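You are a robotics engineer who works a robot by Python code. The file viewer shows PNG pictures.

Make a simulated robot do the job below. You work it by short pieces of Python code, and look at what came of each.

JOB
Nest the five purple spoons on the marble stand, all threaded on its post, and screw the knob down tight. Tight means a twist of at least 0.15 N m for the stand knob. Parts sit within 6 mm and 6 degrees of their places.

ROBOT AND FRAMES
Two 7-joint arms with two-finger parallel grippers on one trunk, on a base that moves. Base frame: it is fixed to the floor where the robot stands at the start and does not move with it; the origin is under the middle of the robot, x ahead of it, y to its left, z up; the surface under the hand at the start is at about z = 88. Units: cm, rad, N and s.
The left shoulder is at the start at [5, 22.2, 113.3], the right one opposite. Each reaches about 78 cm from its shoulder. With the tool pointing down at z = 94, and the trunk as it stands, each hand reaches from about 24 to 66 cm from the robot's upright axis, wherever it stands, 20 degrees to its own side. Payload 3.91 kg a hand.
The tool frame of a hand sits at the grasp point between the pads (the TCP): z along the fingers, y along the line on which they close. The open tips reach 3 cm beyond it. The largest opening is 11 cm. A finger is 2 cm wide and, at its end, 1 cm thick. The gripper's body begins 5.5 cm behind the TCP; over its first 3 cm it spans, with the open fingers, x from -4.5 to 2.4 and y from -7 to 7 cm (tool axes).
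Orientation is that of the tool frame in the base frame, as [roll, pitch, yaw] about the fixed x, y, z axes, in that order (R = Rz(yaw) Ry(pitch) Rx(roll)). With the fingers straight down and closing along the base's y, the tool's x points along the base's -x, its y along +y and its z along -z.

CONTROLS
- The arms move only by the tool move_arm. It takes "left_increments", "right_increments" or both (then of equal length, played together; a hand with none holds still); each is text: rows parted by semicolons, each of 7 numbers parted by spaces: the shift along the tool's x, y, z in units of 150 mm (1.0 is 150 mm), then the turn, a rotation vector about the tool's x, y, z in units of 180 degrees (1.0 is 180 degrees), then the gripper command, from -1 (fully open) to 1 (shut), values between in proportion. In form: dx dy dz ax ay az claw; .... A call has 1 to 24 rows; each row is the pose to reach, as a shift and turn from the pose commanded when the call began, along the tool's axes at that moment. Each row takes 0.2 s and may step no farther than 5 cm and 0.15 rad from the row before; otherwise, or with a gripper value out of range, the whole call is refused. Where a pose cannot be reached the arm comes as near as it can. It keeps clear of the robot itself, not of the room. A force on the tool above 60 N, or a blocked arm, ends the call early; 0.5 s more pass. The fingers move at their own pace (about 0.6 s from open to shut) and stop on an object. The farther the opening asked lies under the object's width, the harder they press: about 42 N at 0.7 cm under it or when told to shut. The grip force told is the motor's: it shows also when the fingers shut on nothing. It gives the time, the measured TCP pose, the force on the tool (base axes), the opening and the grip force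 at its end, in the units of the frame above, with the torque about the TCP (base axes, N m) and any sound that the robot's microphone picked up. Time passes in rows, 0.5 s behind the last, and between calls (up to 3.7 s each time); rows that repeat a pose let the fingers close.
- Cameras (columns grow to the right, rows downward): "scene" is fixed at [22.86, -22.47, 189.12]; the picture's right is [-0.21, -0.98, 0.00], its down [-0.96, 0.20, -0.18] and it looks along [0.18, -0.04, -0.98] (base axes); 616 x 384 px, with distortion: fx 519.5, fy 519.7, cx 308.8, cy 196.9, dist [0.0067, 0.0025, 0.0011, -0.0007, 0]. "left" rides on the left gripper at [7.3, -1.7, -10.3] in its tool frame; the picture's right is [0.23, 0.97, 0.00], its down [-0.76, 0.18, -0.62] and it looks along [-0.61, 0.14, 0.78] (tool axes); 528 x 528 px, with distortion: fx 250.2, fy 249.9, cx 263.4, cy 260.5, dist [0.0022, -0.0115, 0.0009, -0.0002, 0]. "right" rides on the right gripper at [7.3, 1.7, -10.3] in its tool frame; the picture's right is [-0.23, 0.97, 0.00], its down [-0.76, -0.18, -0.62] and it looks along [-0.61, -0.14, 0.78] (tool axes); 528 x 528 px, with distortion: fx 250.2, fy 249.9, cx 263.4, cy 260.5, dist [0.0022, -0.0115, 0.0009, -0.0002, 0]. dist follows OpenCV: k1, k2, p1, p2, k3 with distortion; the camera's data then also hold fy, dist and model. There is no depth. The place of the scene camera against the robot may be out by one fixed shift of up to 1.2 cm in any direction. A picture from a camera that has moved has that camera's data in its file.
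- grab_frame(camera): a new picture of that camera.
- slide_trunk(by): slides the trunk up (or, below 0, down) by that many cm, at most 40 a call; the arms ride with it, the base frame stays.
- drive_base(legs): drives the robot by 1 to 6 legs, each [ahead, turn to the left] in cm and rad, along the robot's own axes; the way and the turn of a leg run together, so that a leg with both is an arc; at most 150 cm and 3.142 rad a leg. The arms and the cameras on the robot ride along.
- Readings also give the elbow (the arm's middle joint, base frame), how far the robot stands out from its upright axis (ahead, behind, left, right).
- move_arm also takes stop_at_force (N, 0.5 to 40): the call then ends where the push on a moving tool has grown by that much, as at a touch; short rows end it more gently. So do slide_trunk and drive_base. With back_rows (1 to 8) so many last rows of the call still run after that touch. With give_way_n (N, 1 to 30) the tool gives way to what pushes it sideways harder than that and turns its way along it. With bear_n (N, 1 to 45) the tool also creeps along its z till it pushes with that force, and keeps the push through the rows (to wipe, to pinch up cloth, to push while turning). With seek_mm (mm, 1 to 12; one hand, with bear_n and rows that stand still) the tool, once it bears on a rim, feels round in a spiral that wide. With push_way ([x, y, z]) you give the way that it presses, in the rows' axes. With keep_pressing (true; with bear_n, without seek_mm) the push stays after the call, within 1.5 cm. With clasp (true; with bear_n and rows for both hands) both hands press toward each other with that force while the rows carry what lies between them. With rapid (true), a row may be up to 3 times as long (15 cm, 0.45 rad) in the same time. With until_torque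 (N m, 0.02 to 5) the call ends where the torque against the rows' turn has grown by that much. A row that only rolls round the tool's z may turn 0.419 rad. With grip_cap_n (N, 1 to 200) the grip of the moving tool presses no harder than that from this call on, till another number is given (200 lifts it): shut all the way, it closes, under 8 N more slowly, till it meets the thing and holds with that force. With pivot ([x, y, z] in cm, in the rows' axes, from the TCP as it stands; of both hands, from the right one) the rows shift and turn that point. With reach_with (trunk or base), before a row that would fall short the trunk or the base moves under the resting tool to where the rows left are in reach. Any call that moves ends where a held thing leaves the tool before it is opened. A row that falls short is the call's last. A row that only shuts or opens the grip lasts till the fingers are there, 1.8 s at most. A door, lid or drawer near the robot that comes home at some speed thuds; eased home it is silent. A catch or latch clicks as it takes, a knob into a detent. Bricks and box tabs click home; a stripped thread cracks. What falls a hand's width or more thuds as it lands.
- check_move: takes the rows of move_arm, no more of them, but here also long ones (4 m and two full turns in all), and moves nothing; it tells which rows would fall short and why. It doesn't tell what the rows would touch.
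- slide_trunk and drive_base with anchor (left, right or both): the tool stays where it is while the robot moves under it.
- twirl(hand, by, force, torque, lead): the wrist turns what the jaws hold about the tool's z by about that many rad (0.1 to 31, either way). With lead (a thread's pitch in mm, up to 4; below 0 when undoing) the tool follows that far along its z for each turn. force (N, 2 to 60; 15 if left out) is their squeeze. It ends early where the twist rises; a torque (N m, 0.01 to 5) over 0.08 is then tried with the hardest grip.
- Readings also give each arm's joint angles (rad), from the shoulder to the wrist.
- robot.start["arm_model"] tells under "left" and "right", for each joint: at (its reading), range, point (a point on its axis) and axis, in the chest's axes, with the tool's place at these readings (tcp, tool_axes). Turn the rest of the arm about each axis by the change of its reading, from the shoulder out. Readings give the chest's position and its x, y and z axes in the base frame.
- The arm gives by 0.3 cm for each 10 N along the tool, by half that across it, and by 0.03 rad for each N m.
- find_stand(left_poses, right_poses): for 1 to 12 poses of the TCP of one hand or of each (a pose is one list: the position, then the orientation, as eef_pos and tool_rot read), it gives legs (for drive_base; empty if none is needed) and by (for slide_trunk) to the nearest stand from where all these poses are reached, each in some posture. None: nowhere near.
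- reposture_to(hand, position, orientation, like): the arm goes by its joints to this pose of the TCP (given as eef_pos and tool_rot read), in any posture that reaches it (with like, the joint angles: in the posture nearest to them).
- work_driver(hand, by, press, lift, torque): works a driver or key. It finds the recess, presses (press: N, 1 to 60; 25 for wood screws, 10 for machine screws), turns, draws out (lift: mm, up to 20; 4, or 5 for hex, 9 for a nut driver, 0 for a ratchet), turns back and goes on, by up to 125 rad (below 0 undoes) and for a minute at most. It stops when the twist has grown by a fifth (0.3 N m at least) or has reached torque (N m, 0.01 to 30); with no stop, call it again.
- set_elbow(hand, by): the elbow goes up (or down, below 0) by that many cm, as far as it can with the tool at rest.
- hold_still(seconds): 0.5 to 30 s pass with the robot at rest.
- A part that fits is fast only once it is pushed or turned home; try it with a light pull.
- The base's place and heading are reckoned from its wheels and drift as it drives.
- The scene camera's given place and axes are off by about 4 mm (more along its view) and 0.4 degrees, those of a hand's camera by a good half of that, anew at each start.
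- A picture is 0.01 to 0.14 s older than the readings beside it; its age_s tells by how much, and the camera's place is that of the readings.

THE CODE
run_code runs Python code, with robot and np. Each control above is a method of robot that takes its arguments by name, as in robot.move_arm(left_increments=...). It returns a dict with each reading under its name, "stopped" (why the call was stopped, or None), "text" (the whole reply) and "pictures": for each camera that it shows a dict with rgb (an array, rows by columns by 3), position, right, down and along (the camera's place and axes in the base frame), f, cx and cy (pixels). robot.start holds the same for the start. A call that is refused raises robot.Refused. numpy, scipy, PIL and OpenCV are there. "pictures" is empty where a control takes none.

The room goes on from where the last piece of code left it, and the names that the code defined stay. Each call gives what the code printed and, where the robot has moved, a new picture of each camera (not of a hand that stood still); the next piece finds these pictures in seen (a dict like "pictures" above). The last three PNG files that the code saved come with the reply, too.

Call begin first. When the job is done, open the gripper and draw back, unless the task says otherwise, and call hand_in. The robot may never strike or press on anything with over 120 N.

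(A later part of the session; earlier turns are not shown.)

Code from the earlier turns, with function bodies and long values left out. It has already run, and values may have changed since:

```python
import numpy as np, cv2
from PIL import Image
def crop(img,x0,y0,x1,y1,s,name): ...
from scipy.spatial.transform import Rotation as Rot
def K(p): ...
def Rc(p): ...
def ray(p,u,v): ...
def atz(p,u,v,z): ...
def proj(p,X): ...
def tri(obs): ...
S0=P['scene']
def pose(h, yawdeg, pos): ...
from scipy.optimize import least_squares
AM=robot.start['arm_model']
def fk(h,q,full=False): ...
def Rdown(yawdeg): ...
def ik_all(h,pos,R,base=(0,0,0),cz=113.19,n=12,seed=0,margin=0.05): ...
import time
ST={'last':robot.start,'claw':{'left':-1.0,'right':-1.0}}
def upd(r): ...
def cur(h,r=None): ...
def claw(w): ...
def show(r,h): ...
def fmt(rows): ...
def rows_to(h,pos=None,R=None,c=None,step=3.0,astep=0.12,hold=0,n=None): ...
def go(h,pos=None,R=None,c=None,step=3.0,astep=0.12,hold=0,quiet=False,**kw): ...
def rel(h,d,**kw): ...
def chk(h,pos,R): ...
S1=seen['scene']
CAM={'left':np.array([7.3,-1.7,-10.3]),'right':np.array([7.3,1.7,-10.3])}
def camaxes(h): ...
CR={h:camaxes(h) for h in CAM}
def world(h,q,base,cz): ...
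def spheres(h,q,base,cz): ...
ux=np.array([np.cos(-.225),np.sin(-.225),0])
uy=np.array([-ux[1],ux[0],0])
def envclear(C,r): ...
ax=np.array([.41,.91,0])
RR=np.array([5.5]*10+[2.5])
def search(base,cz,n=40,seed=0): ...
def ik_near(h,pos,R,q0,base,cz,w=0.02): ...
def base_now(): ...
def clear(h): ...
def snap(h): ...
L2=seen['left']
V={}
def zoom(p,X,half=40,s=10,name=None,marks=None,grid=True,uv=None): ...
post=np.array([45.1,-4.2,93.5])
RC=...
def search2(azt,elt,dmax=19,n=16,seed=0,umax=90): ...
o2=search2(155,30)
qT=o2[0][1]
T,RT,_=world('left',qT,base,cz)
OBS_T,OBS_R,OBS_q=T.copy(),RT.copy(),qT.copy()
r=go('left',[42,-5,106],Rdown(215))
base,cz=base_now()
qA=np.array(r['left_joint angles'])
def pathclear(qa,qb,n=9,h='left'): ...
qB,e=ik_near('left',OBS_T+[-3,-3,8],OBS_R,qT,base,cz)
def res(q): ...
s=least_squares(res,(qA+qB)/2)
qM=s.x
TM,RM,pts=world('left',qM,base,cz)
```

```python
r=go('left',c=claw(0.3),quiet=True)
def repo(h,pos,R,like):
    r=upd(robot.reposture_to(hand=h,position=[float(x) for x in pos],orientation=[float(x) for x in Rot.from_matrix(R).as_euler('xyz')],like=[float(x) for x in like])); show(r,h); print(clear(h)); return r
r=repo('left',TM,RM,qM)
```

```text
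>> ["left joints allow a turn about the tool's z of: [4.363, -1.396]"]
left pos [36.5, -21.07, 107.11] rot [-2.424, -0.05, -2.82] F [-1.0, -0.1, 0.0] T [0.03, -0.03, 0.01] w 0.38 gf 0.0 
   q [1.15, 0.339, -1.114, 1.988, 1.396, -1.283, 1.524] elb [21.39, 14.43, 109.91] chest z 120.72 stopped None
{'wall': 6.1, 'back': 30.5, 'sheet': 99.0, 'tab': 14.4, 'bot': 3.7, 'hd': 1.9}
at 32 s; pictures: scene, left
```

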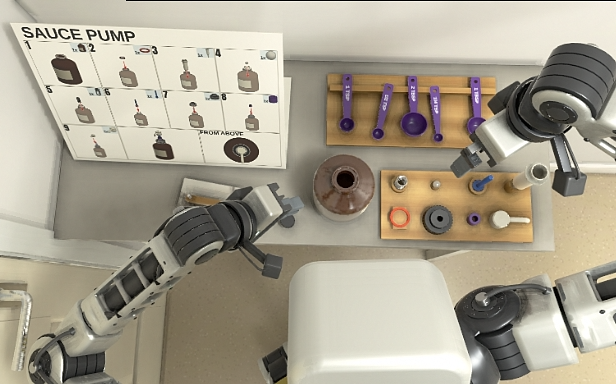

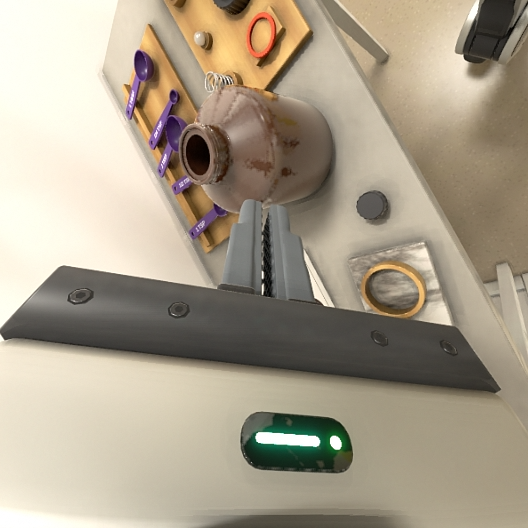

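```python
V['L_m']=seen['left']
r=upd(robot.set_elbow(hand='left',by=-11)); show(r,'left'); print(clear('left'))
base,cz=base_now(); print(pathclear(np.array(r['left_joint angles']),qB))
```

```text
left pos [36.6, -21.07, 107.07] rot [-2.426, -0.055, -2.821] F [-0.2, -0.1, 0.3] T [0.0, 0.04, -0.02] w 0.38 gf 0.0 
   q [0.688, -0.054, -0.62, 1.986, 0.998, -1.861, 1.299] elb [18.85, 2.31, 99.07] chest z 120.96 stopped None
{'wall': 18.9, 'back': 30.4, 'sheet': 99.0, 'tab': 14.5, 'bot': 3.7, 'hd': 11.6}
[3.701 5.813 8.448 8.307 7.739 7.188 6.317 5.867 5.4  ]
at 34 s; pictures: scene
```

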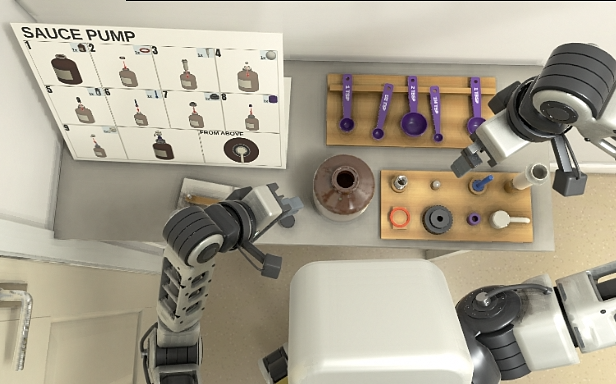

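```python
from scipy.spatial.transform import Slerp
def staged(h,pos,R,n,minc=2.0,**kw):
    p0,R0_=cur(h); sl=Slerp([0,1],Rot.from_matrix([R0_,R]))
    for k in range(1,n+1):
        r=go(h,p0+(np.array(pos)-p0)*k/n,sl(k/n).as_matrix(),quiet=True,**kw); c=clear(h); print(k,r[h+'_eef_pos'],'elb',r[h+'_elbow'],c)
        if r['stopped'] or min(c.values())<minc: print('HALT'); return False
    return True
def go(h,pos=None,R=None,c=None,step=3.0,astep=0.12,hold=0,quiet=False,**kw):
    p0,R0_=cur(h); pos=p0 if pos is None else np.array(pos,float); R=R0_ if R is None else R
    if c is not None: ST['claw'][h]=c
    while True:
        rows=rows_to(h,pos,R,c,step,astep,hold); last=len(rows)-hold<=24
        r=upd(robot.move_arm(**{h+'_increments':fmt(rows[:24])},**kw))
        if last or r['stopped']: break
    if not quiet or r['stopped']: show(r,h)
    extra=[l for l in r['text'].split('\n') if not any(l.startswith(k) for k in ('clock','left_','right_','trunk travel','robot x','stands out','chest ','left joints allow','right joints allow'))]
    if extra: print('   >>',extra)
    return r
ok=staged('left',OBS_T+[-2,-1,7],OBS_R,5)
```

```text
1 [36.81, -15.95, 106.12] elb [16.27, 8.09, 99.09] {'wall': 13.6, 'back': 32.3, 'sheet': 99.0, 'tab': 13.7, 'bot': 8.2, 'hd': 5.7}
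2 [37.01, -11.26, 105.69] elb [13.41, 10.67, 97.87] {'wall': 11.6, 'back': 33.6, 'sheet': 99.0, 'tab': 13.3, 'bot': 13.1, 'hd': 3.7}
3 [37.22, -5.77, 104.84] elb [9.52, 13.08, 97.61] {'wall': 10.2, 'back': 34.4, 'sheet': 99.0, 'tab': 12.6, 'bot': 18.4, 'hd': 3.5}
4 [37.22, -1.09, 104.12] elb [6.09, 14.62, 96.91] {'wall': 9.7, 'back': 35.3, 'sheet': 99.0, 'tab': 11.7, 'bot': 23.2, 'hd': 3.7}
5 [37.46, 4.17, 103.21] elb [1.86, 15.5, 96.41] {'wall': 9.7, 'back': 36.1, 'sheet': 99.0, 'tab': 11.0, 'bot': 27.9, 'hd': 3.3}
at 38 s; pictures: scene, left
```

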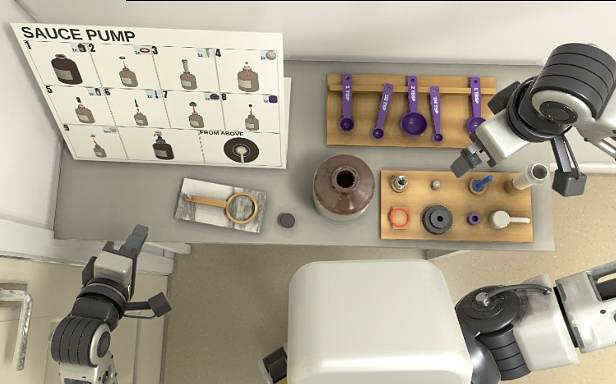

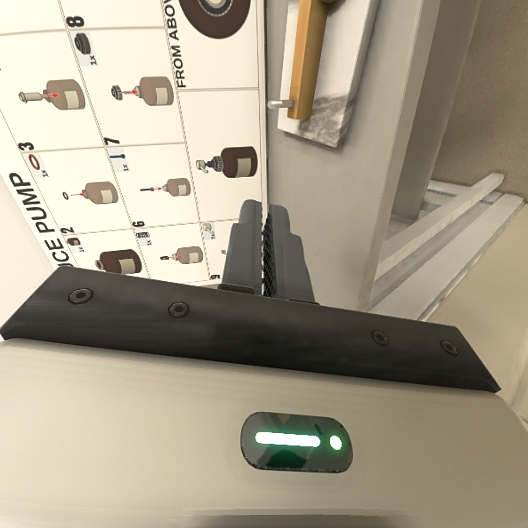

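```python
V['L_c']=snap('left')
def campose(h,target,az,el,d,u,v,roll):
    az,el=np.radians([az,el]); w=-np.array([np.cos(el)*np.cos(az),np.cos(el)*np.sin(az),np.sin(el)]); c=np.array(target)-d*w
    pc=np.array([(u-263.4)/250,(v-260.5)/250,1]);pc/=np.linalg.norm(pc)
    # camera 'right' as near as possible to world down, then roll about the sight line
    Rm,_=Rot.align_vectors([w,[0,0,-1]],[pc,[1,0,0]],weights=[np.inf,1]); Rm=Rot.from_rotvec(w*np.radians(roll))*Rm
    R=Rm.as_matrix()@CR[h].T; return c-R@CAM[h],R
base,cz=base_now(); qc=np.array(ST['last']['left_joint angles'])
for az,el,d,u,v,ro in [(156,27,17,230,160,0),(156,27,18,230,160,0),(156,27,18,200,160,0),(156,25,17,200,140,0),(150,25,18,200,150,0),(156,25,18,230,160,15),(156,25,18,230,160,-15)]:
    T,R=campose('left',post,az,el,d,u,v,ro); q,e=ik_near('left',T,R,qc,base,cz); C,rr=spheres('left',q,base,cz)
    rc=(np.linalg.norm(C[:,None]-RC[None],axis=2)-rr[:,None]-RR[None]).min()
    print((az,el,d,u,v,ro),T.round(1),'tip',(T+3*R[:,2]).round(1),q.round(2),'e%.2f'%e,{k:round(float(v),1) for k,v in envclear(C[2:],rr[2:]).items()},'rc %.1f'%rc)
```

```text
(156, 27, 17, 230, 160, 0) [42.1  1.8 94.5] tip [43.9  0.  92.9] [ 0.24  0.4  -0.2   1.85  1.15 -1.23  0.79] e0.00 {'wall': 6.9, 'back': 31.1, 'sheet': 99.0, 'tab': 2.4, 'bot': 25.9, 'hd': 1.9} rc 3.0
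(156, 27, 18, 230, 160, 0) [41.3  2.1 95. ] tip [43.1  0.4 93.4] [ 0.23  0.42 -0.18  1.88  1.16 -1.24  0.8 ] e0.00 {'wall': 6.7, 'back': 31.9, 'sheet': 99.0, 'tab': 2.8, 'bot': 26.1, 'hd': 1.6} rc 3.5
(156, 27, 18, 200, 160, 0) [40.6  2.5 93.9] tip [42.2  0.8 92.1] [ 0.25  0.44 -0.22  1.88  1.12 -1.31  0.87] e0.00 {'wall': 6.8, 'back': 32.8, 'sheet': 99.0, 'tab': 1.7, 'bot': 26.5, 'hd': 1.5} rc 3.4
(156, 25, 17, 200, 140, 0) [41.5  2.9 93.5] tip [43.4  1.4 91.7] [ 0.23  0.44 -0.22  1.88  1.07 -1.22  0.87] e0.00 {'wall': 7.2, 'back': 31.9, 'sheet': 99.0, 'tab': 1.3, 'bot': 27.1, 'hd': 1.8} rc 3.5
(150, 25, 18, 200, 150, 0) [41.4  3.3 93.8] tip [43.   1.5 92. ] [ 0.29  0.43 -0.19  1.8   1.19 -1.33  0.72] e0.00 {'wall': 4.9, 'back': 32.2, 'sheet': 99.0, 'tab': 1.6, 'bot': 27.3, 'hd': 0.3} rc 4.3
(156, 25, 18, 230, 160, 15) [41.8  2.2 95.8] tip [43.6  0.5 94.1] [ 0.27  0.47 -0.25  1.91  1.12 -1.22  0.64] e0.00 {'wall': 7.3, 'back': 31.5, 'sheet': 99.0, 'tab': 3.6, 'bot': 26.3, 'hd': 1.5} rc 2.5
(156, 25, 18, 230, 160, -15) [40.6  1.9 93.8] tip [42.6 -0.  92.5] [ 0.13  0.34 -0.09  1.86  1.23 -1.2   0.88] e0.00 {'wall': 6.5, 'back': 32.4, 'sheet': 99.0, 'tab': 1.9, 'bot': 25.8, 'hd': 0.8} rc 4.3
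at 38 s; pictures: none, as the robot has not moved
```

```python
OBS_T,OBS_R=campose('left',post,162,28,17.5,235,160,0)
ok=staged('left',OBS_T,OBS_R,3,minc=1.5)
V['L_d']=snap('left')
_=zoom(V['L_d'],post-[0,0,1],30,14,'a.png'); _=zoom(V['L_c'],post-[0,0,1],30,14,'b.png')
```

```text
1 [38.79, 3.25, 100.42] elb [1.41, 14.34, 95.91] {'wall': 10.5, 'back': 34.5, 'sheet': 99.0, 'tab': 8.2, 'bot': 27.1, 'hd': 2.9}
2 [40.01, 2.39, 97.62] elb [1.24, 13.16, 94.95] {'wall': 9.7, 'back': 33.1, 'sheet': 99.0, 'tab': 5.6, 'bot': 26.6, 'hd': 2.8}
3 [41.04, 1.5, 95.11] elb [1.58, 12.61, 94.96] {'wall': 8.8, 'back': 31.9, 'sheet': 99.0, 'tab': 3.1, 'bot': 25.6, 'hd': 2.8}
zoom a.png x0,y0,s 218 133 14
zoom b.png x0,y0,s 257 73 14
at 40 s; pictures: scene, left, a.png, b.png
```

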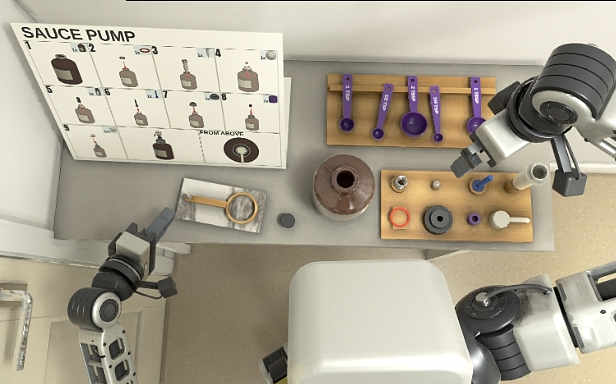

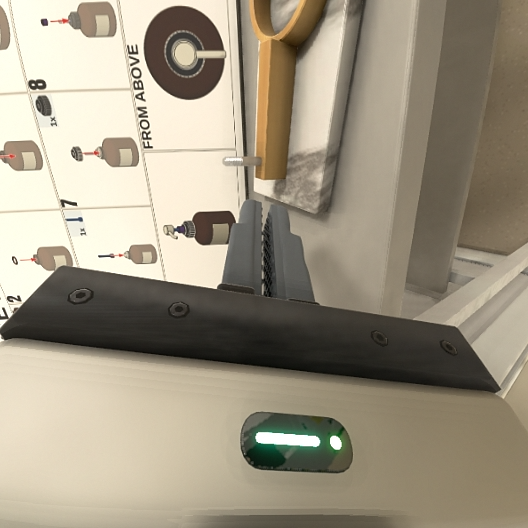

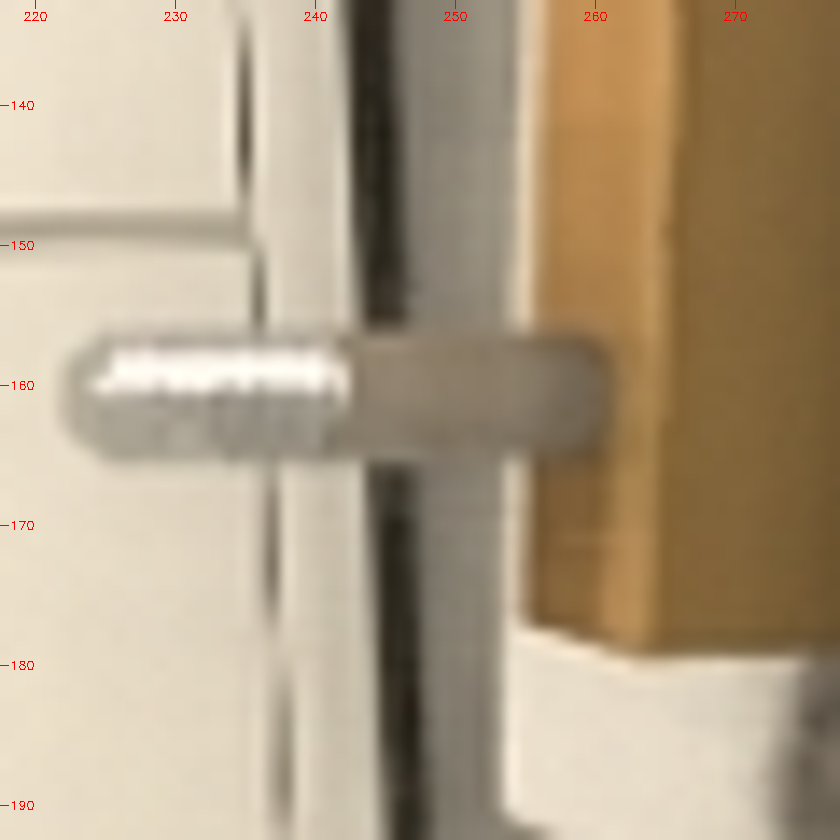

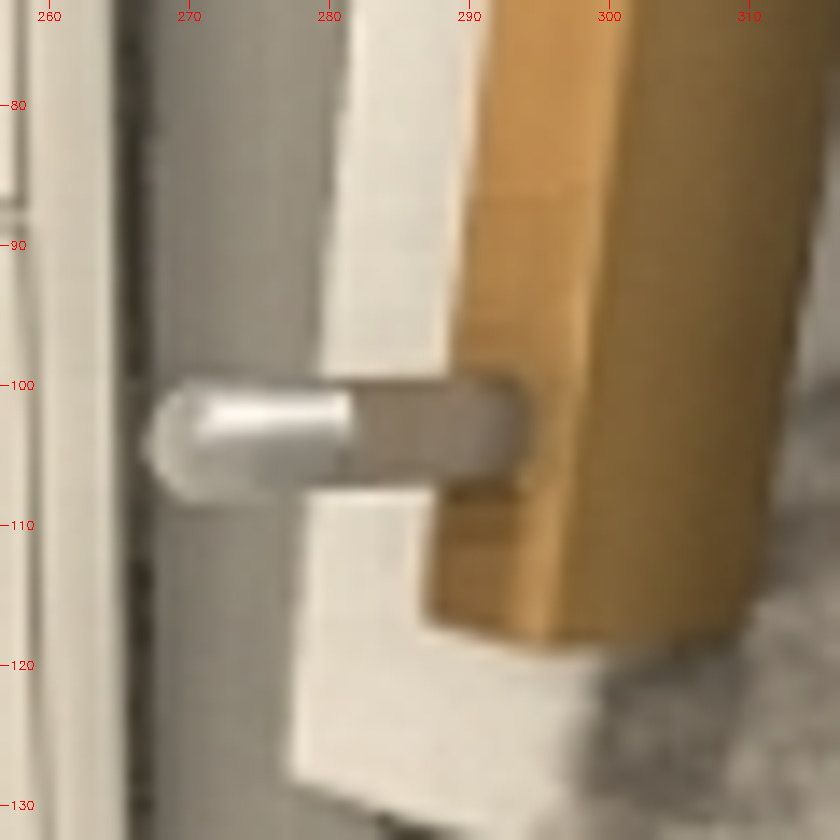

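```python
print('top',tri([(V['L_a'],259.8,218.8),(V['L_b'],260.4,257.8),(V['L_c'],269,103.9),(V['L_d'],223.4,161.2)]))
print('foot',tri([(V['L_a'],260,205),(V['L_b'],260.2,234),(V['L_c'],292,103.2),(V['L_d'],259.3,160.8)]))
print('bar end',tri([(V['L_a'],272.5,209.5),(V['L_b'],266.8,247.6),(V['L_c'],295.7,119.2),(V['L_d'],263.8,179.7)]))
print('bar start',tri([(V['L_a'],213,146.5),(V['L_b'],284,137.3),(V['L_d'],270,40)]))
ok=staged('right',[52,-50,108],Rdown(167),2)
V['R_a']=snap('right'); show(ST['last'],'right')
crop(V['R_a']['rgb'],80,40,450,300,3,'a.png')
```

```text
top (array([45.118, -4.239, 94.325]), [0.199, 0.156, 0.12, 0.106])
foot (array([45.162, -4.254, 91.598]), [0.196, 0.129, 0.175, 0.134])
bar end (array([45.086, -2.948, 91.547]), [0.14, 0.108, 0.132, 0.124])
bar start (array([41.893, -9.896, 91.518]), [0.235, 0.201, 0.117])
1 [44.1, -50.3, 114.95] elb [21.77, -68.66, 135.18] {'wall': 63.3, 'back': 14.5, 'sheet': 11.9, 'tab': 22.0, 'bot': 14.4, 'hd': 67.0}
2 [52.01, -50.06, 108.04] elb [28.46, -64.55, 135.45] {'wall': 61.4, 'back': 7.2, 'sheet': 1.6, 'tab': 15.1, 'bot': 14.3, 'hd': 67.4}
HALT
right pos [52.01, -50.06, 108.04] rot [-3.137, -0.003, 2.912] F [0.3, 0.1, 0.2] T [0.0, 0.02, -0.01] w 11.01 gf 0.2 
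   q [-0.394, 2.15, 0.194, 1.775, 2.066, -1.243, 0.848] elb [28.46, -64.55, 135.45] chest z 120.97 stopped None
at 43 s; pictures: scene, right, a.png
```

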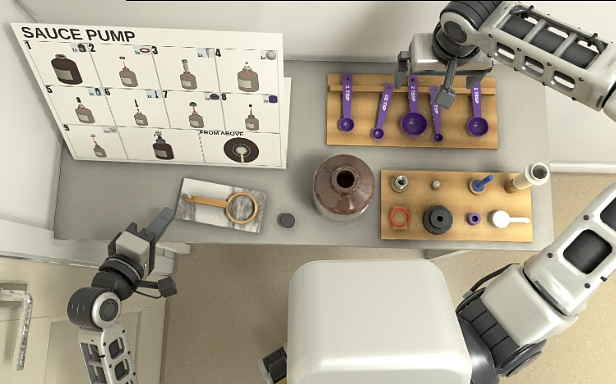

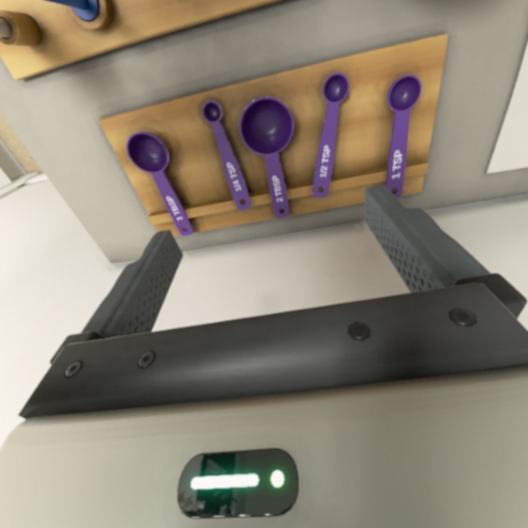

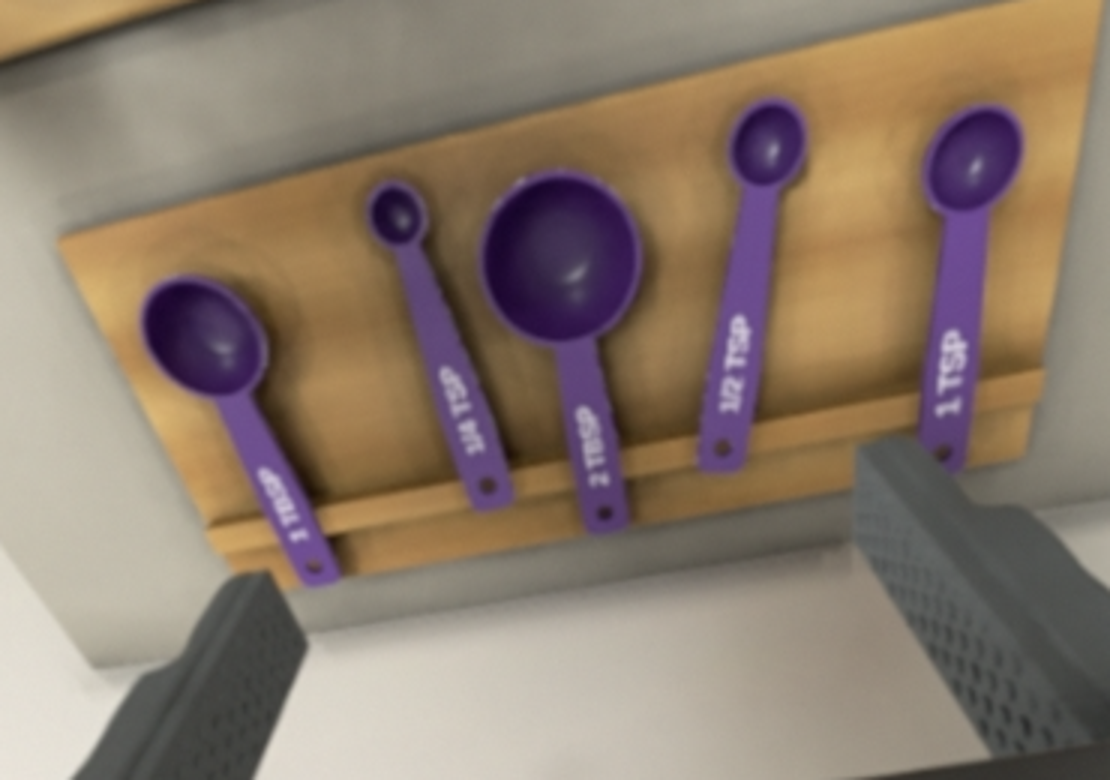

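```python
def envclear(C,r):
    wall=(np.array([39.5,23.5,0])-C)@uy-r
    back=(np.array([69.6,-30.5,0])-C)@ux-r
    s=(C-np.array([46.9,-22.2,0]))@ux; t=(C-np.array([46.9,-22.2,0]))@uy
    sheet=np.where(s>-3,np.hypot(np.maximum((C[:,2]-88.5)-1.15*s,0)/1.52,np.maximum(-t,0))-r,99)
    onT=(C-np.array([43,23.7,0]))@ux>-r; tab=np.where(onT,C[:,2]-89.5-r,99)
    bot=np.hypot(np.maximum(np.linalg.norm(C[:,:2]-[40.3,-32.3],axis=1)-5.7,0),np.maximum(C[:,2]-103.5,0))-r
    hd=np.linalg.norm(C-np.c_[np.clip(C[:,0],17,32),23+0*C[:,0],102+0*C[:,0]],axis=1)-r-3
    return dict(wall=wall.min(),back=back.min(),sheet=sheet.min(),tab=tab.min(),bot=bot.min(),hd=hd.min())
def snap(h):
    r=robot.grab_frame(camera=h); p=dict(r['pictures'][h]); p['T'],p['R']=cur(h); p['hand']=h; return p
V['R_a']['T'],V['R_a']['R']=cur('right')
views=[('R_b',(55,-50,99),167),('R_c',(52,-60,99),167),('R_d',(52,-54,99),215),('R_e',(55,-44,99),215),('R_f',(56,-41,99),167),('R_g',(55,-46,99),120),('R_h',(53,-57,99),120)]
for n,p,y in views:
    r=go('right',p,Rdown(y),quiet=True,hold=1); V[n]=snap('right'); print(n,r['right_eef_pos'],r['right_elbow'],r['chest position'][2],min(clear('right').values()))
    if r['stopped']: break
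Image.fromarray(np.vstack([np.hstack([V[n]['rgb'][:300] for n in ns]) for ns in (['R_b','R_c'],['R_d','R_e'],['R_f','R_g'],['R_h','R_a'])])).save('a.png')
```

```text
R_b [55.11, -50.18, 99.16] [32.99, -62.6, 132.62] 120.97 4.5
R_c [51.99, -59.76, 98.94] [27.04, -68.71, 129.73] 120.89 5.2
R_d [51.95, -54.02, 98.9] [29.17, -67.28, 129.66] 120.89 4.7
R_e [55.05, -44.03, 98.97] [35.3, -59.55, 132.44] 120.89 4.0
R_f [56.09, -40.95, 99.11] [37.07, -55.76, 133.87] 120.9 5.4
R_g [54.9, -46.07, 99.05] [34.82, -58.94, 134.57] 120.91 3.6
R_h [53.14, -56.98, 98.94] [29.53, -65.72, 132.16] 120.91 2.9
at 54 s; pictures: scene, right, a.png
```

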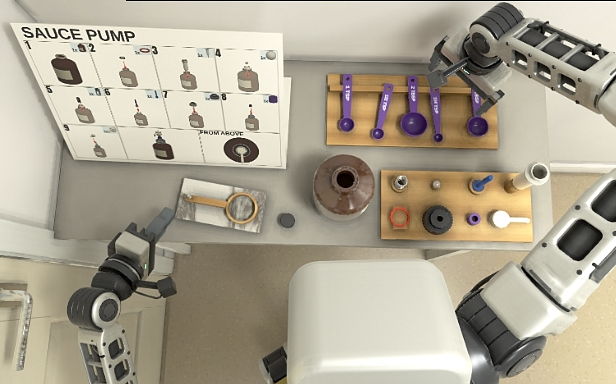

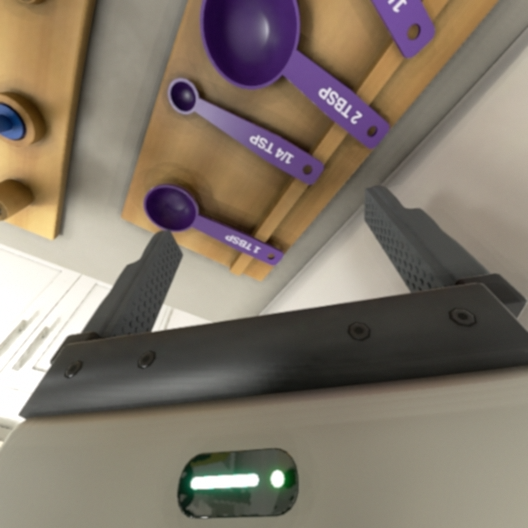

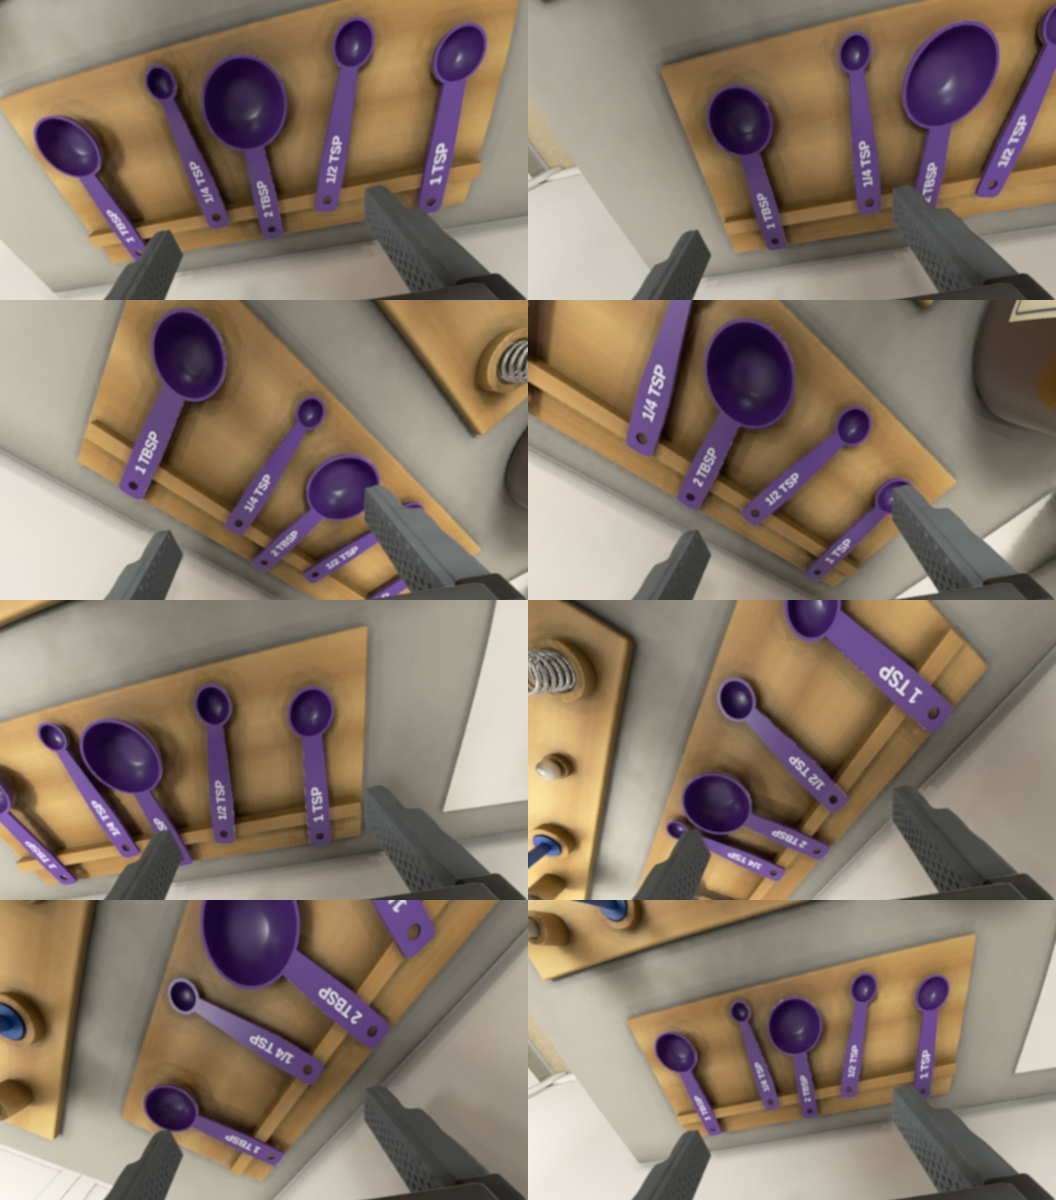

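```python
def purple(rgb):
    f=rgb.astype(float); return (f[...,2]-f[...,1])
crop(V['R_b']['rgb'],130,0,400,250,4,'a.png')
m=purple(V['R_b']['rgb']); Image.fromarray(np.clip(128+m*2,0,255).astype(np.uint8)[:260]).resize((1584,780),Image.BICUBIC).save('b.png')
crop(V['R_h']['rgb'],130,0,440,280,4,'c.png')
```

```text
at 54 s; pictures: a.png, b.png, c.png
```

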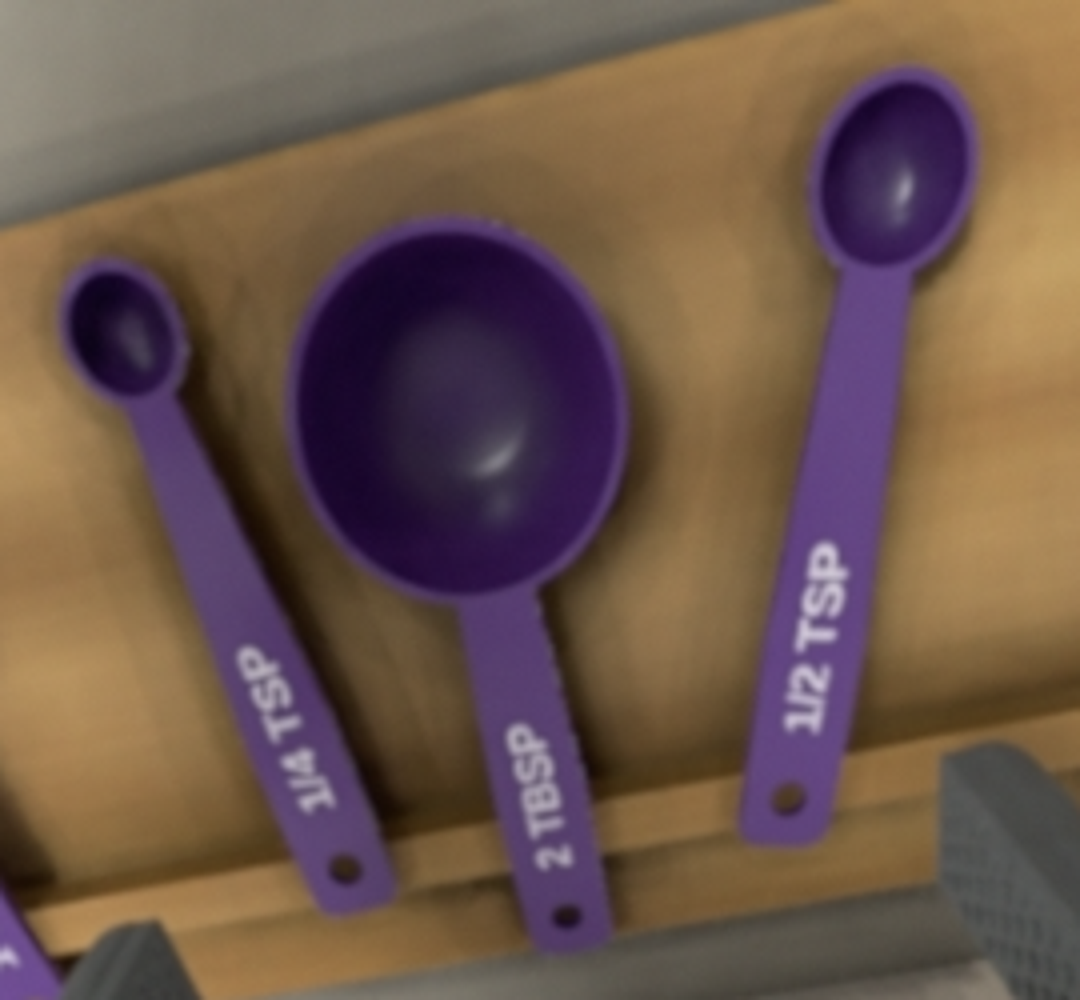

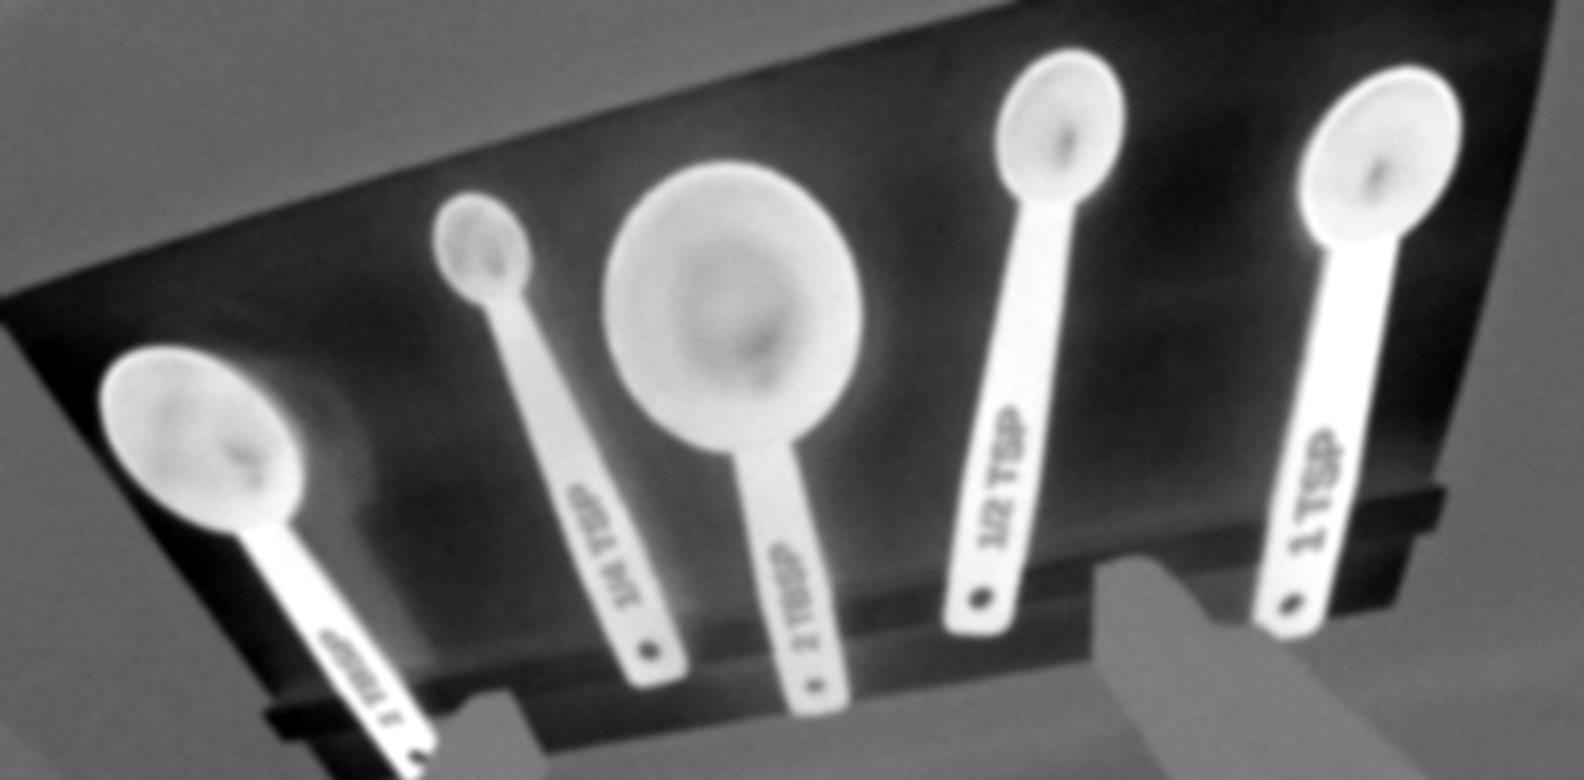

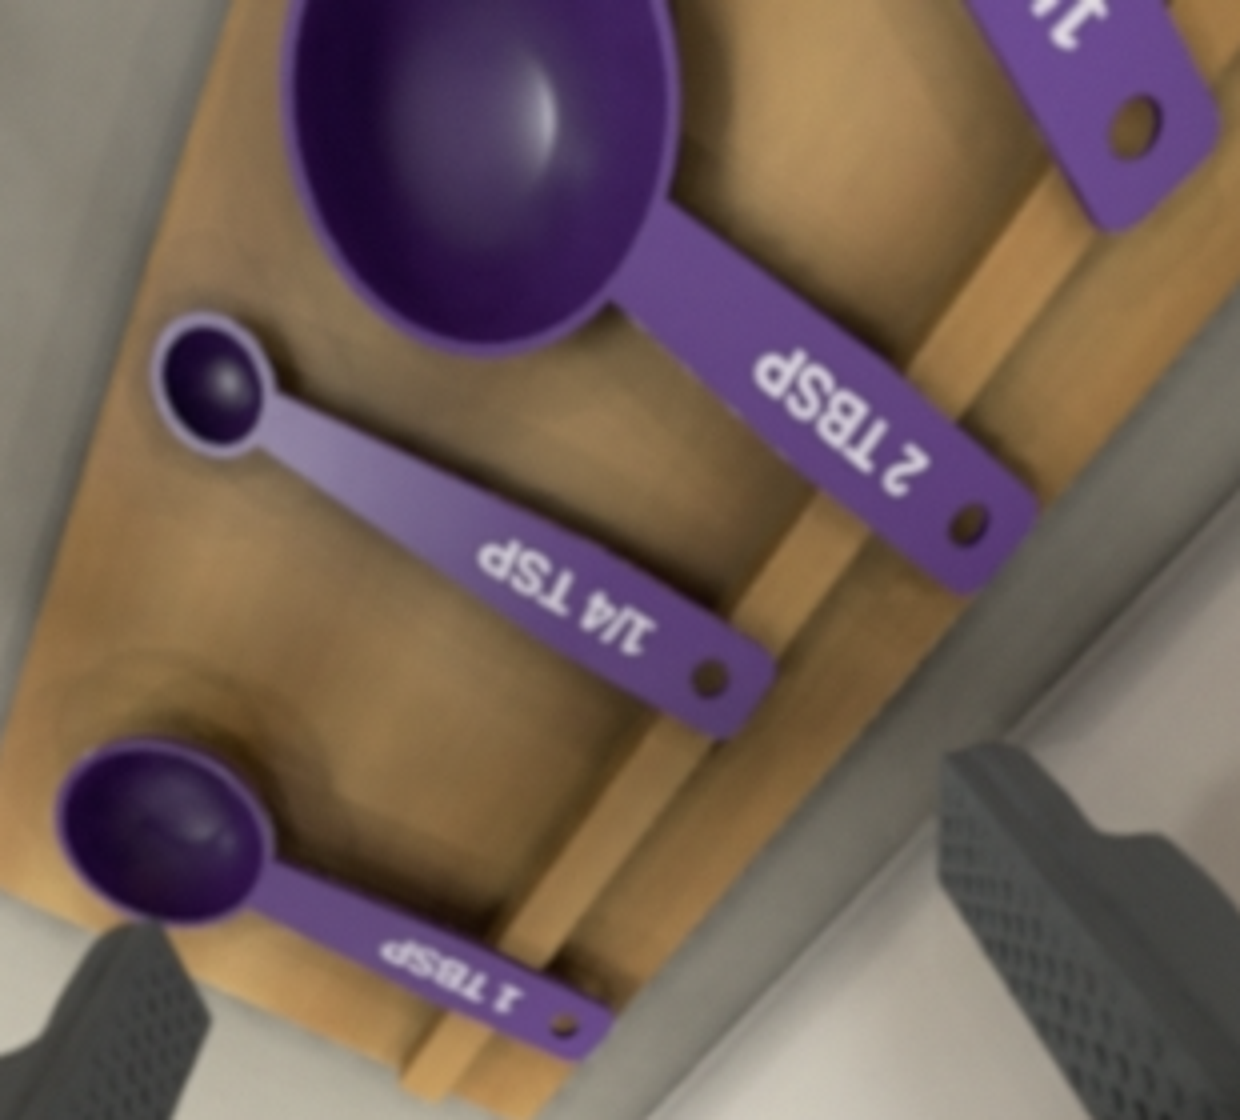

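```python
from scipy.ndimage import map_coordinates
MNT={'left':np.zeros(6),'right':np.zeros(6)}   # mount correction: shift in tool axes, rotvec in camera axes
def campar(p,m=None,dv=None):
    m=MNT[p['hand']] if m is None else m
    R=Rc(p); Rt=R@CR[p['hand']].T; c=np.array(p['position'],float)+Rt@m[:3]; R=R@Rot.from_rotvec(m[3:]).as_matrix()
    if dv is not None: c=c+dv[:3]; R=R@Rot.from_rotvec(dv[3:]).as_matrix()
    return c,R
def pj(cam,X,p):
    Xc=(np.atleast_2d(X)-cam[0])@cam[1]; x=Xc[:,0]/Xc[:,2];y=Xc[:,1]/Xc[:,2];k1,k2,p1,p2,_=p['dist'];r2=x*x+y*y;f=1+k1*r2+k2*r2*r2
    return np.c_[p['f']*(x*f+2*p1*x*y+p2*(r2+2*x*x))+p['cx'],p['fy']*(y*f+p1*(r2+2*y*y)+2*p2*x*y)+p['cy']]
def fixcam(p):
    c,R=campar(p); q=dict(p); q['position']=c;q['right'],q['down'],q['along']=R.T; return q
for n in V: V[n]['hand']='left' if n[0]=='L' else 'right'
def spR(e): return Rot.from_euler('xyz',e).as_matrix()
# G: shared [t, hole r, half width, end, x1, wall]; g: own [L,R,wn]
def samples(G,g):
    t,rh,w,xe,x1,wall=G; L,R,wn=g; Pt=[];N=[];Ty=[]
    xs=np.linspace(-.3,1,1).tolist()+np.linspace(.4,L-R-.5,14).tolist()
    for s in (-1,1):
        for x in xs: Pt.append([x,s*(w-(w-wn)*max(0,x-x1)/(L-R-x1)),0]);N.append([0,s,0]);Ty.append(0)
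    for y in (-.35,0,.35): Pt.append([-xe,y,0]);N.append([-1,0,0]);Ty.append(0)
    for a in np.linspace(0,2*np.pi,12,endpoint=False): Pt.append([rh*np.cos(a),rh*np.sin(a),0]);N.append([-np.cos(a),-np.sin(a),0]);Ty.append(1)
    for a in np.linspace(-2.3,2.3,20): Pt.append([L+R*np.cos(a),R*np.sin(a),0]);N.append([np.cos(a),np.sin(a),0]);Ty.append(2)
    for a in np.linspace(0,2*np.pi,20,endpoint=False): Pt.append([L+(R-wall)*np.cos(a),(R-wall)*np.sin(a),0]);N.append([np.cos(a),np.sin(a),0]);Ty.append(3)
    return np.array(Pt),np.array(N,float),np.array(Ty)
def modelpts(pose,G,g,cam):
    Pt,N,Ty=samples(G,g); R=spR(pose[3:]); cl=R.T@(cam[0]-pose[:3]); v=cl-Pt; v/=np.linalg.norm(v,axis=1)[:,None]; fc=(v*N).sum(1)
    Q=Pt.copy(); Q[(Ty<2)&(fc>0),2]=-G[0]
    k=(Ty==2)&(fc>0)
    if k.any():   # sphere limb
        th=np.arctan2(fc[k],np.abs(v[k,2])); Q[k]=np.array([g[0],0,0])+g[1]*(N[k]*np.cos(th)[:,None]-np.array([0,0,1])*np.sin(th)[:,None])
    return Q@R.T+pose[:3],N@R.T,Ty,np.cross([0,0,1],N)@R.T
def edges(p,pose,G,g,cam,rng=4.0,mask=None):
    X,N,Ty,Tn=modelpts(pose,G,g,cam); uv=pj(cam,X,p); tt=pj(cam,X+.02*Tn,p)-uv; nn=np.c_[tt[:,1],-tt[:,0]]; nn/=np.linalg.norm(nn,axis=1)[:,None]
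    nn*=np.sign(((pj(cam,X+.02*N,p)-uv)*nn).sum(1))[:,None]
    if 'pm' not in p: f=p['rgb'].astype(float); p['pm']=cv2.GaussianBlur(f[...,2]-f[...,1],(0,0),.5); p['lum']=cv2.GaussianBlur(f.mean(2),(0,0),.5)
    ss=np.arange(-rng-2,rng+2.01,.25); out=[]
    for i in range(len(X)):
        if not(4<uv[i,0]<523 and 4<uv[i,1]<523): continue
        if mask is not None and mask[int(uv[i,1]),int(uv[i,0])]: continue
        pp=uv[i]+ss[:,None]*nn[i]; pm=map_coordinates(p['pm'],[pp[:,1],pp[:,0]],order=3 if False else 1,mode='nearest')
        pr=-map_coordinates(p['lum'],[pp[:,1],pp[:,0]],order=1,mode='nearest') if Ty[i]==3 else pm
        d=pr[:-4]-pr[4:]; sc=ss[2:-2]; ok=np.abs(sc)<=(min(rng,2.0) if Ty[i]==3 else rng); j=np.argmax(np.where(ok,d,-9))
        if d[j]<(5 if Ty[i]==3 else 9) or not ok[j-1] or not ok[j+1]: continue
        if Ty[i]==3 and pm[j]<12: continue
        if Ty[i]!=3 and (pm[max(j+2-6,0)]<15 or pm[min(j+2+7,len(pm)-1)]>18): continue
        a,b=max(j-4,0),j+5; wv=np.maximum(d[a:b]-.6*d[j],0); s0=(wv*sc[a:b]).sum()/wv.sum()
        out.append((i,uv[i]+s0*nn[i],nn[i]))
    if not out: return np.zeros(0,int),np.zeros((0,2)),np.zeros((0,2))
    return np.array([o[0] for o in out]),np.array([o[1] for o in out]),np.array([o[2] for o in out])
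def gripmask(rgb):
    f=rgb.astype(int); m=np.zeros(rgb.shape[:2],np.uint8)
    cv2.fillPoly(m,[np.array([[158,226],[186,252],[156,335],[400,295],[362,220],[362,184],[390,182],[405,205],[430,207],[475,272],[528,280],[528,528],[0,528],[0,420],[80,330],[125,262]])],1); return cv2.dilate(m,np.ones((5,5)))>0
GM=gripmask(V['R_b']['rgb'])
names=['2TBSP','1TBSP','1TSP','halfTSP','qTSP']
hb={'2TBSP':[(271.5,228.5),(245,102)],'1TBSP':[None,(68,146)],'1TSP':[(430,201),(460,54)],'halfTSP':[(327,199.5),(353.5,42.5)],'qTSP':[(216,217),(161,82.5)]}
ha={'2TBSP':[(281.5,210.8),(267,125.5)],'1TBSP':[(185,229),(148,152)],'1TSP':[(394,191),(404.5,93)],'halfTSP':[(321,189),(336,87.5)],'qTSP':[(242.5,201.5),(212.5,111.5)]}
G=np.array([.25,.36,.9,.9,2.5,.12]); SP={}
for n,Rr in zip(names,(2.6,2.05,1.45,1.18,.95)):
    H=atz(V['R_a'],*ha[n][0],91.3) if hb[n][0] is None else atz(V['R_b'],*hb[n][0],91.3); B=atz(V['R_b'],*hb[n][1],89.0+Rr)
    print(n,H,B,np.linalg.norm(B-H), tri([(V['R_a'],*ha[n][1]),(V['R_b'],*hb[n][1])]))
    d=B-H; SP[n]=dict(pose=np.r_[H,0,-np.arcsin(d[2]/np.linalg.norm(d)),np.arctan2(d[1],d[0])],g=np.array([np.linalg.norm(d),Rr,.55]))
def overlay(p,items,s=2,rows=300,cam=None):
    im=cv2.resize(p['rgb'][:rows],None,fx=s,fy=s,interpolation=cv2.INTER_CUBIC); cam=cam or campar(p)
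    for pose,g in items:
        for a,b in pj(cam,modelpts(pose,G,g,cam)[0],p):
            if abs(a)<2000 and abs(b)<2000: cv2.circle(im,(int((a+.5)*s),int((b+.5)*s)),1,(0,255,0),-1)
    return im
Image.fromarray(np.vstack([overlay(V[k],[(SP[n]['pose'],SP[n]['g']) for n in names]) for k in ('R_d','R_h')])).save('a.png')
```

```text
2TBSP [ 58.315 -50.909  91.3  ] [ 49.369 -48.476  91.6  ] 9.275509641228838 (array([ 49.343, -48.537,  92.687]), [0.176, 0.176])
1TBSP [ 55.488 -63.099  91.3  ] [ 46.21  -60.642  91.05 ] 9.600636563526797 (array([ 46.273, -61.095,  90.58 ]), [0.138, 0.138])
1TSP [ 61.585 -38.739  91.3  ] [ 52.857 -35.958  90.45 ] 9.199859674696501 (array([ 52.496, -36.83 ,  92.002]), [0.031, 0.031])
halfTSP [ 57.87  -45.939  91.3  ] [ 49.647 -41.502  90.18 ] 9.409829403940291 (array([ 49.418, -42.199,  92.661]), [0.033, 0.033])
qTSP [ 55.315 -54.476  91.3  ] [ 46.176 -52.888  89.95 ] 9.373314369898376 (array([ 46.253, -53.043,  89.875]), [0.152, 0.152])
at 54 s; pictures: a.png
```

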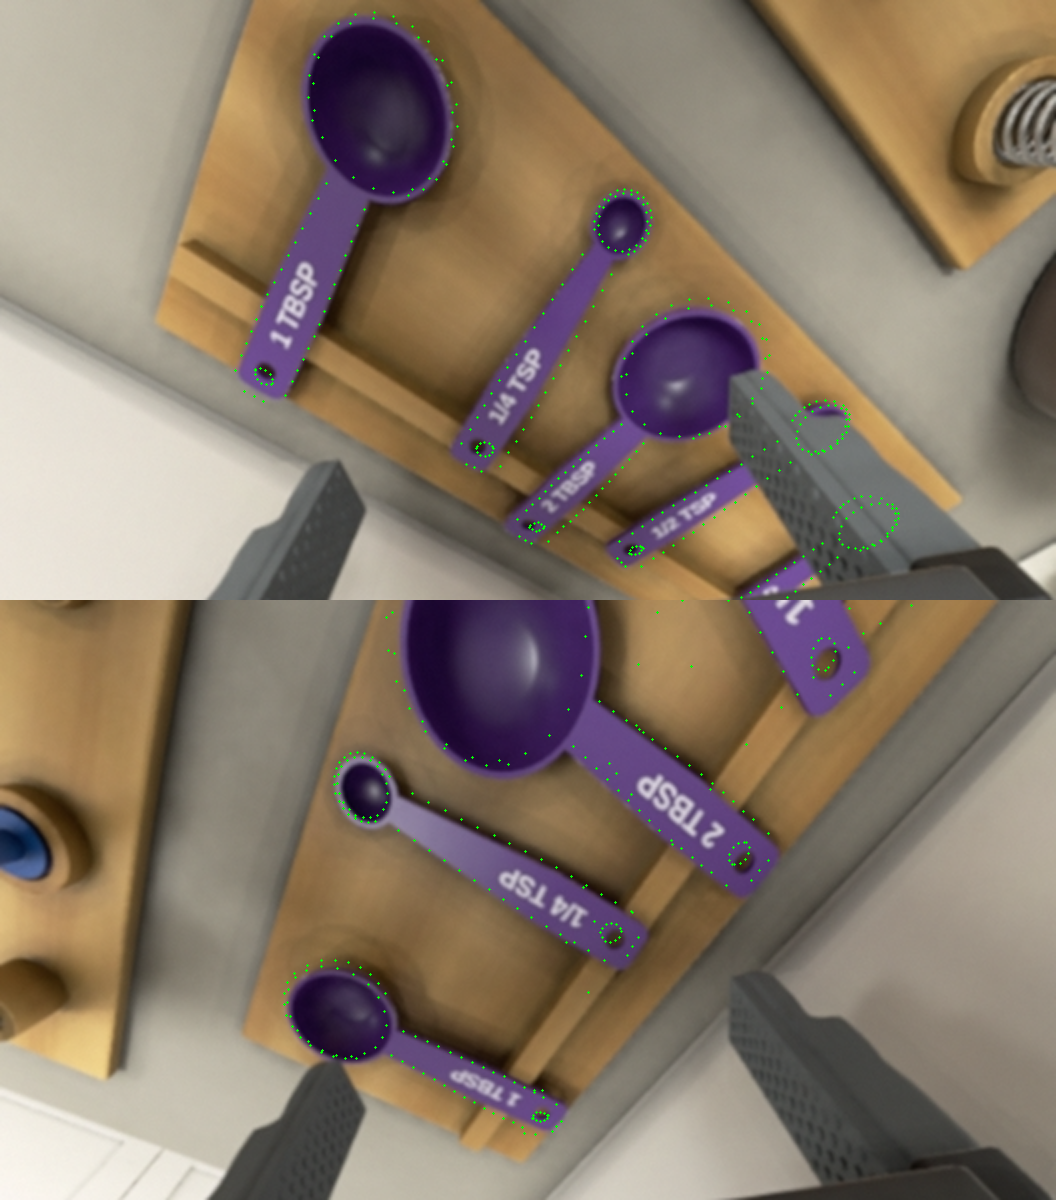

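```python
RV=['R_a','R_b','R_c','R_d','R_e','R_f','R_g','R_h']; DV={k:np.zeros(6) for k in RV}
def pack(): return np.r_[G,MNT['right'],np.concatenate([np.r_[SP[n]['pose'],SP[n]['g']] for n in names]),np.concatenate([DV[k] for k in RV])]
def unpack(x):
    G_=x[:6];m=x[6:12];sp={n:(x[12+9*i:18+9*i],x[18+9*i:21+9*i]) for i,n in enumerate(names)};dv={k:x[57+6*i:63+6*i] for i,k in enumerate(RV)}; return G_,m,sp,dv
t0=time.time()
for it,rg in enumerate((7,5,3,2.5)):
    E={(k,n):edges(V[k],SP[n]['pose'],G,SP[n]['g'],campar(V[k],dv=DV[k]),rg,GM) for k in RV for n in names}
    cache={}
    def res(x):
        G_,m,sp,dv=unpack(x); out=[]
        for k in RV:
            cam=None
            for n in names:
                i,uv,nn=E[k,n]
                if len(i)==0: continue
                key=(k,n,G_.tobytes(),m.tobytes(),sp[n][0].tobytes(),sp[n][1].tobytes(),dv[k].tobytes())
                if key not in cache:
                    cam=cam or campar(V[k],m,dv[k]); X=modelpts(sp[n][0],G_,sp[n][1],cam)[0][i]; cache[key]=((pj(cam,X,V[k])-uv)*nn).sum(1)/.4
                out.append(cache[key])
            out.append(dv[k]/np.r_[[.03]*3,[.001]*3])
        out.append(m/np.r_[[.15]*3,[.003]*3]); out.append((G_-[.25,.36,.9,.9,2.5,.12])/[.1,.1,.2,.2,1,.05])
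        return np.concatenate(out)
    s=least_squares(res,pack(),loss='soft_l1',max_nfev=8,x_scale='jac'); G,MNT['right'],sp,DV=unpack(s.x)
    for n in names: SP[n]=dict(pose=sp[n][0],g=sp[n][1])
    print(it,len(s.fun),'rms px',.4*np.sqrt(np.mean(s.fun**2)),'med',.4*np.median(abs(s.fun)),time.time()-t0)
print('G',G,'mount',MNT['right'][:3],np.degrees(MNT['right'][3:]))
for n in names: print(n,SP[n]['pose'][:3],np.degrees(SP[n]['pose'][3:]),SP[n]['g'])
for k in RV: print(k,DV[k][:3],np.degrees(DV[k][3:]))
Image.fromarray(np.vstack([overlay(V[k],[(SP[n]['pose'],SP[n]['g']) for n in names],cam=campar(V[k],dv=DV[k])) for k in ('R_b','R_h')])).save('a.png')
```

```text
0 2167 rms px 1.1527921505957255 med 0.5768450771599456 5.9819910526275635
1 2515 rms px 0.5144107964307556 med 0.1914591904242592 11.711580753326416
2 2611 rms px 0.3626881821325203 med 0.15703597447241371 18.751878261566162
3 2609 rms px 0.3191009684996894 med 0.1593085813801615 25.74683380126953
G [0.157 0.306 0.921 1.006 2.976 0.181] mount [ 0.003 -0.134 -0.035] [ 0.123  0.151 -0.062]
2TBSP [ 58.718 -51.214  90.63 ] [ -0.019  -6.973 165.228] [9.48  2.574 0.679]
1TBSP [ 55.512 -63.261  90.734] [ -0.376  -3.342 165.187] [9.461 2.074 0.669]
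1TSP [ 62.018 -38.652  90.772] [ -1.078   0.651 165.292] [9.506 1.49  0.673]
halfTSP [ 58.124 -46.079  90.814] [ -1.238   2.458 152.933] [9.481 1.214 0.558]
qTSP [ 55.521 -54.838  90.823] [ -1.528   3.5   169.134] [9.467 0.982 0.43 ]
R_a [-0.001  0.154 -0.091] [0.02  0.024 0.016]
R_b [ 0.093 -0.047 -0.034] [ 0.006 -0.107 -0.006]
R_c [ 0.029  0.031 -0.012] [-0.019  0.066 -0.014]
R_d [-0.045 -0.017  0.033] [-0.008  0.064 -0.034]
R_e [ 0.001 -0.05   0.003] [ 0.02  -0.004 -0.019]
R_f [0.061 0.031 0.109] [ 0.004 -0.182  0.086]
R_g [-0.088  0.029  0.065] [ 0.     0.03  -0.005]
R_h [-0.036 -0.075 -0.026] [-0.011 -0.012  0.002]
at 54 s; pictures: a.png
```

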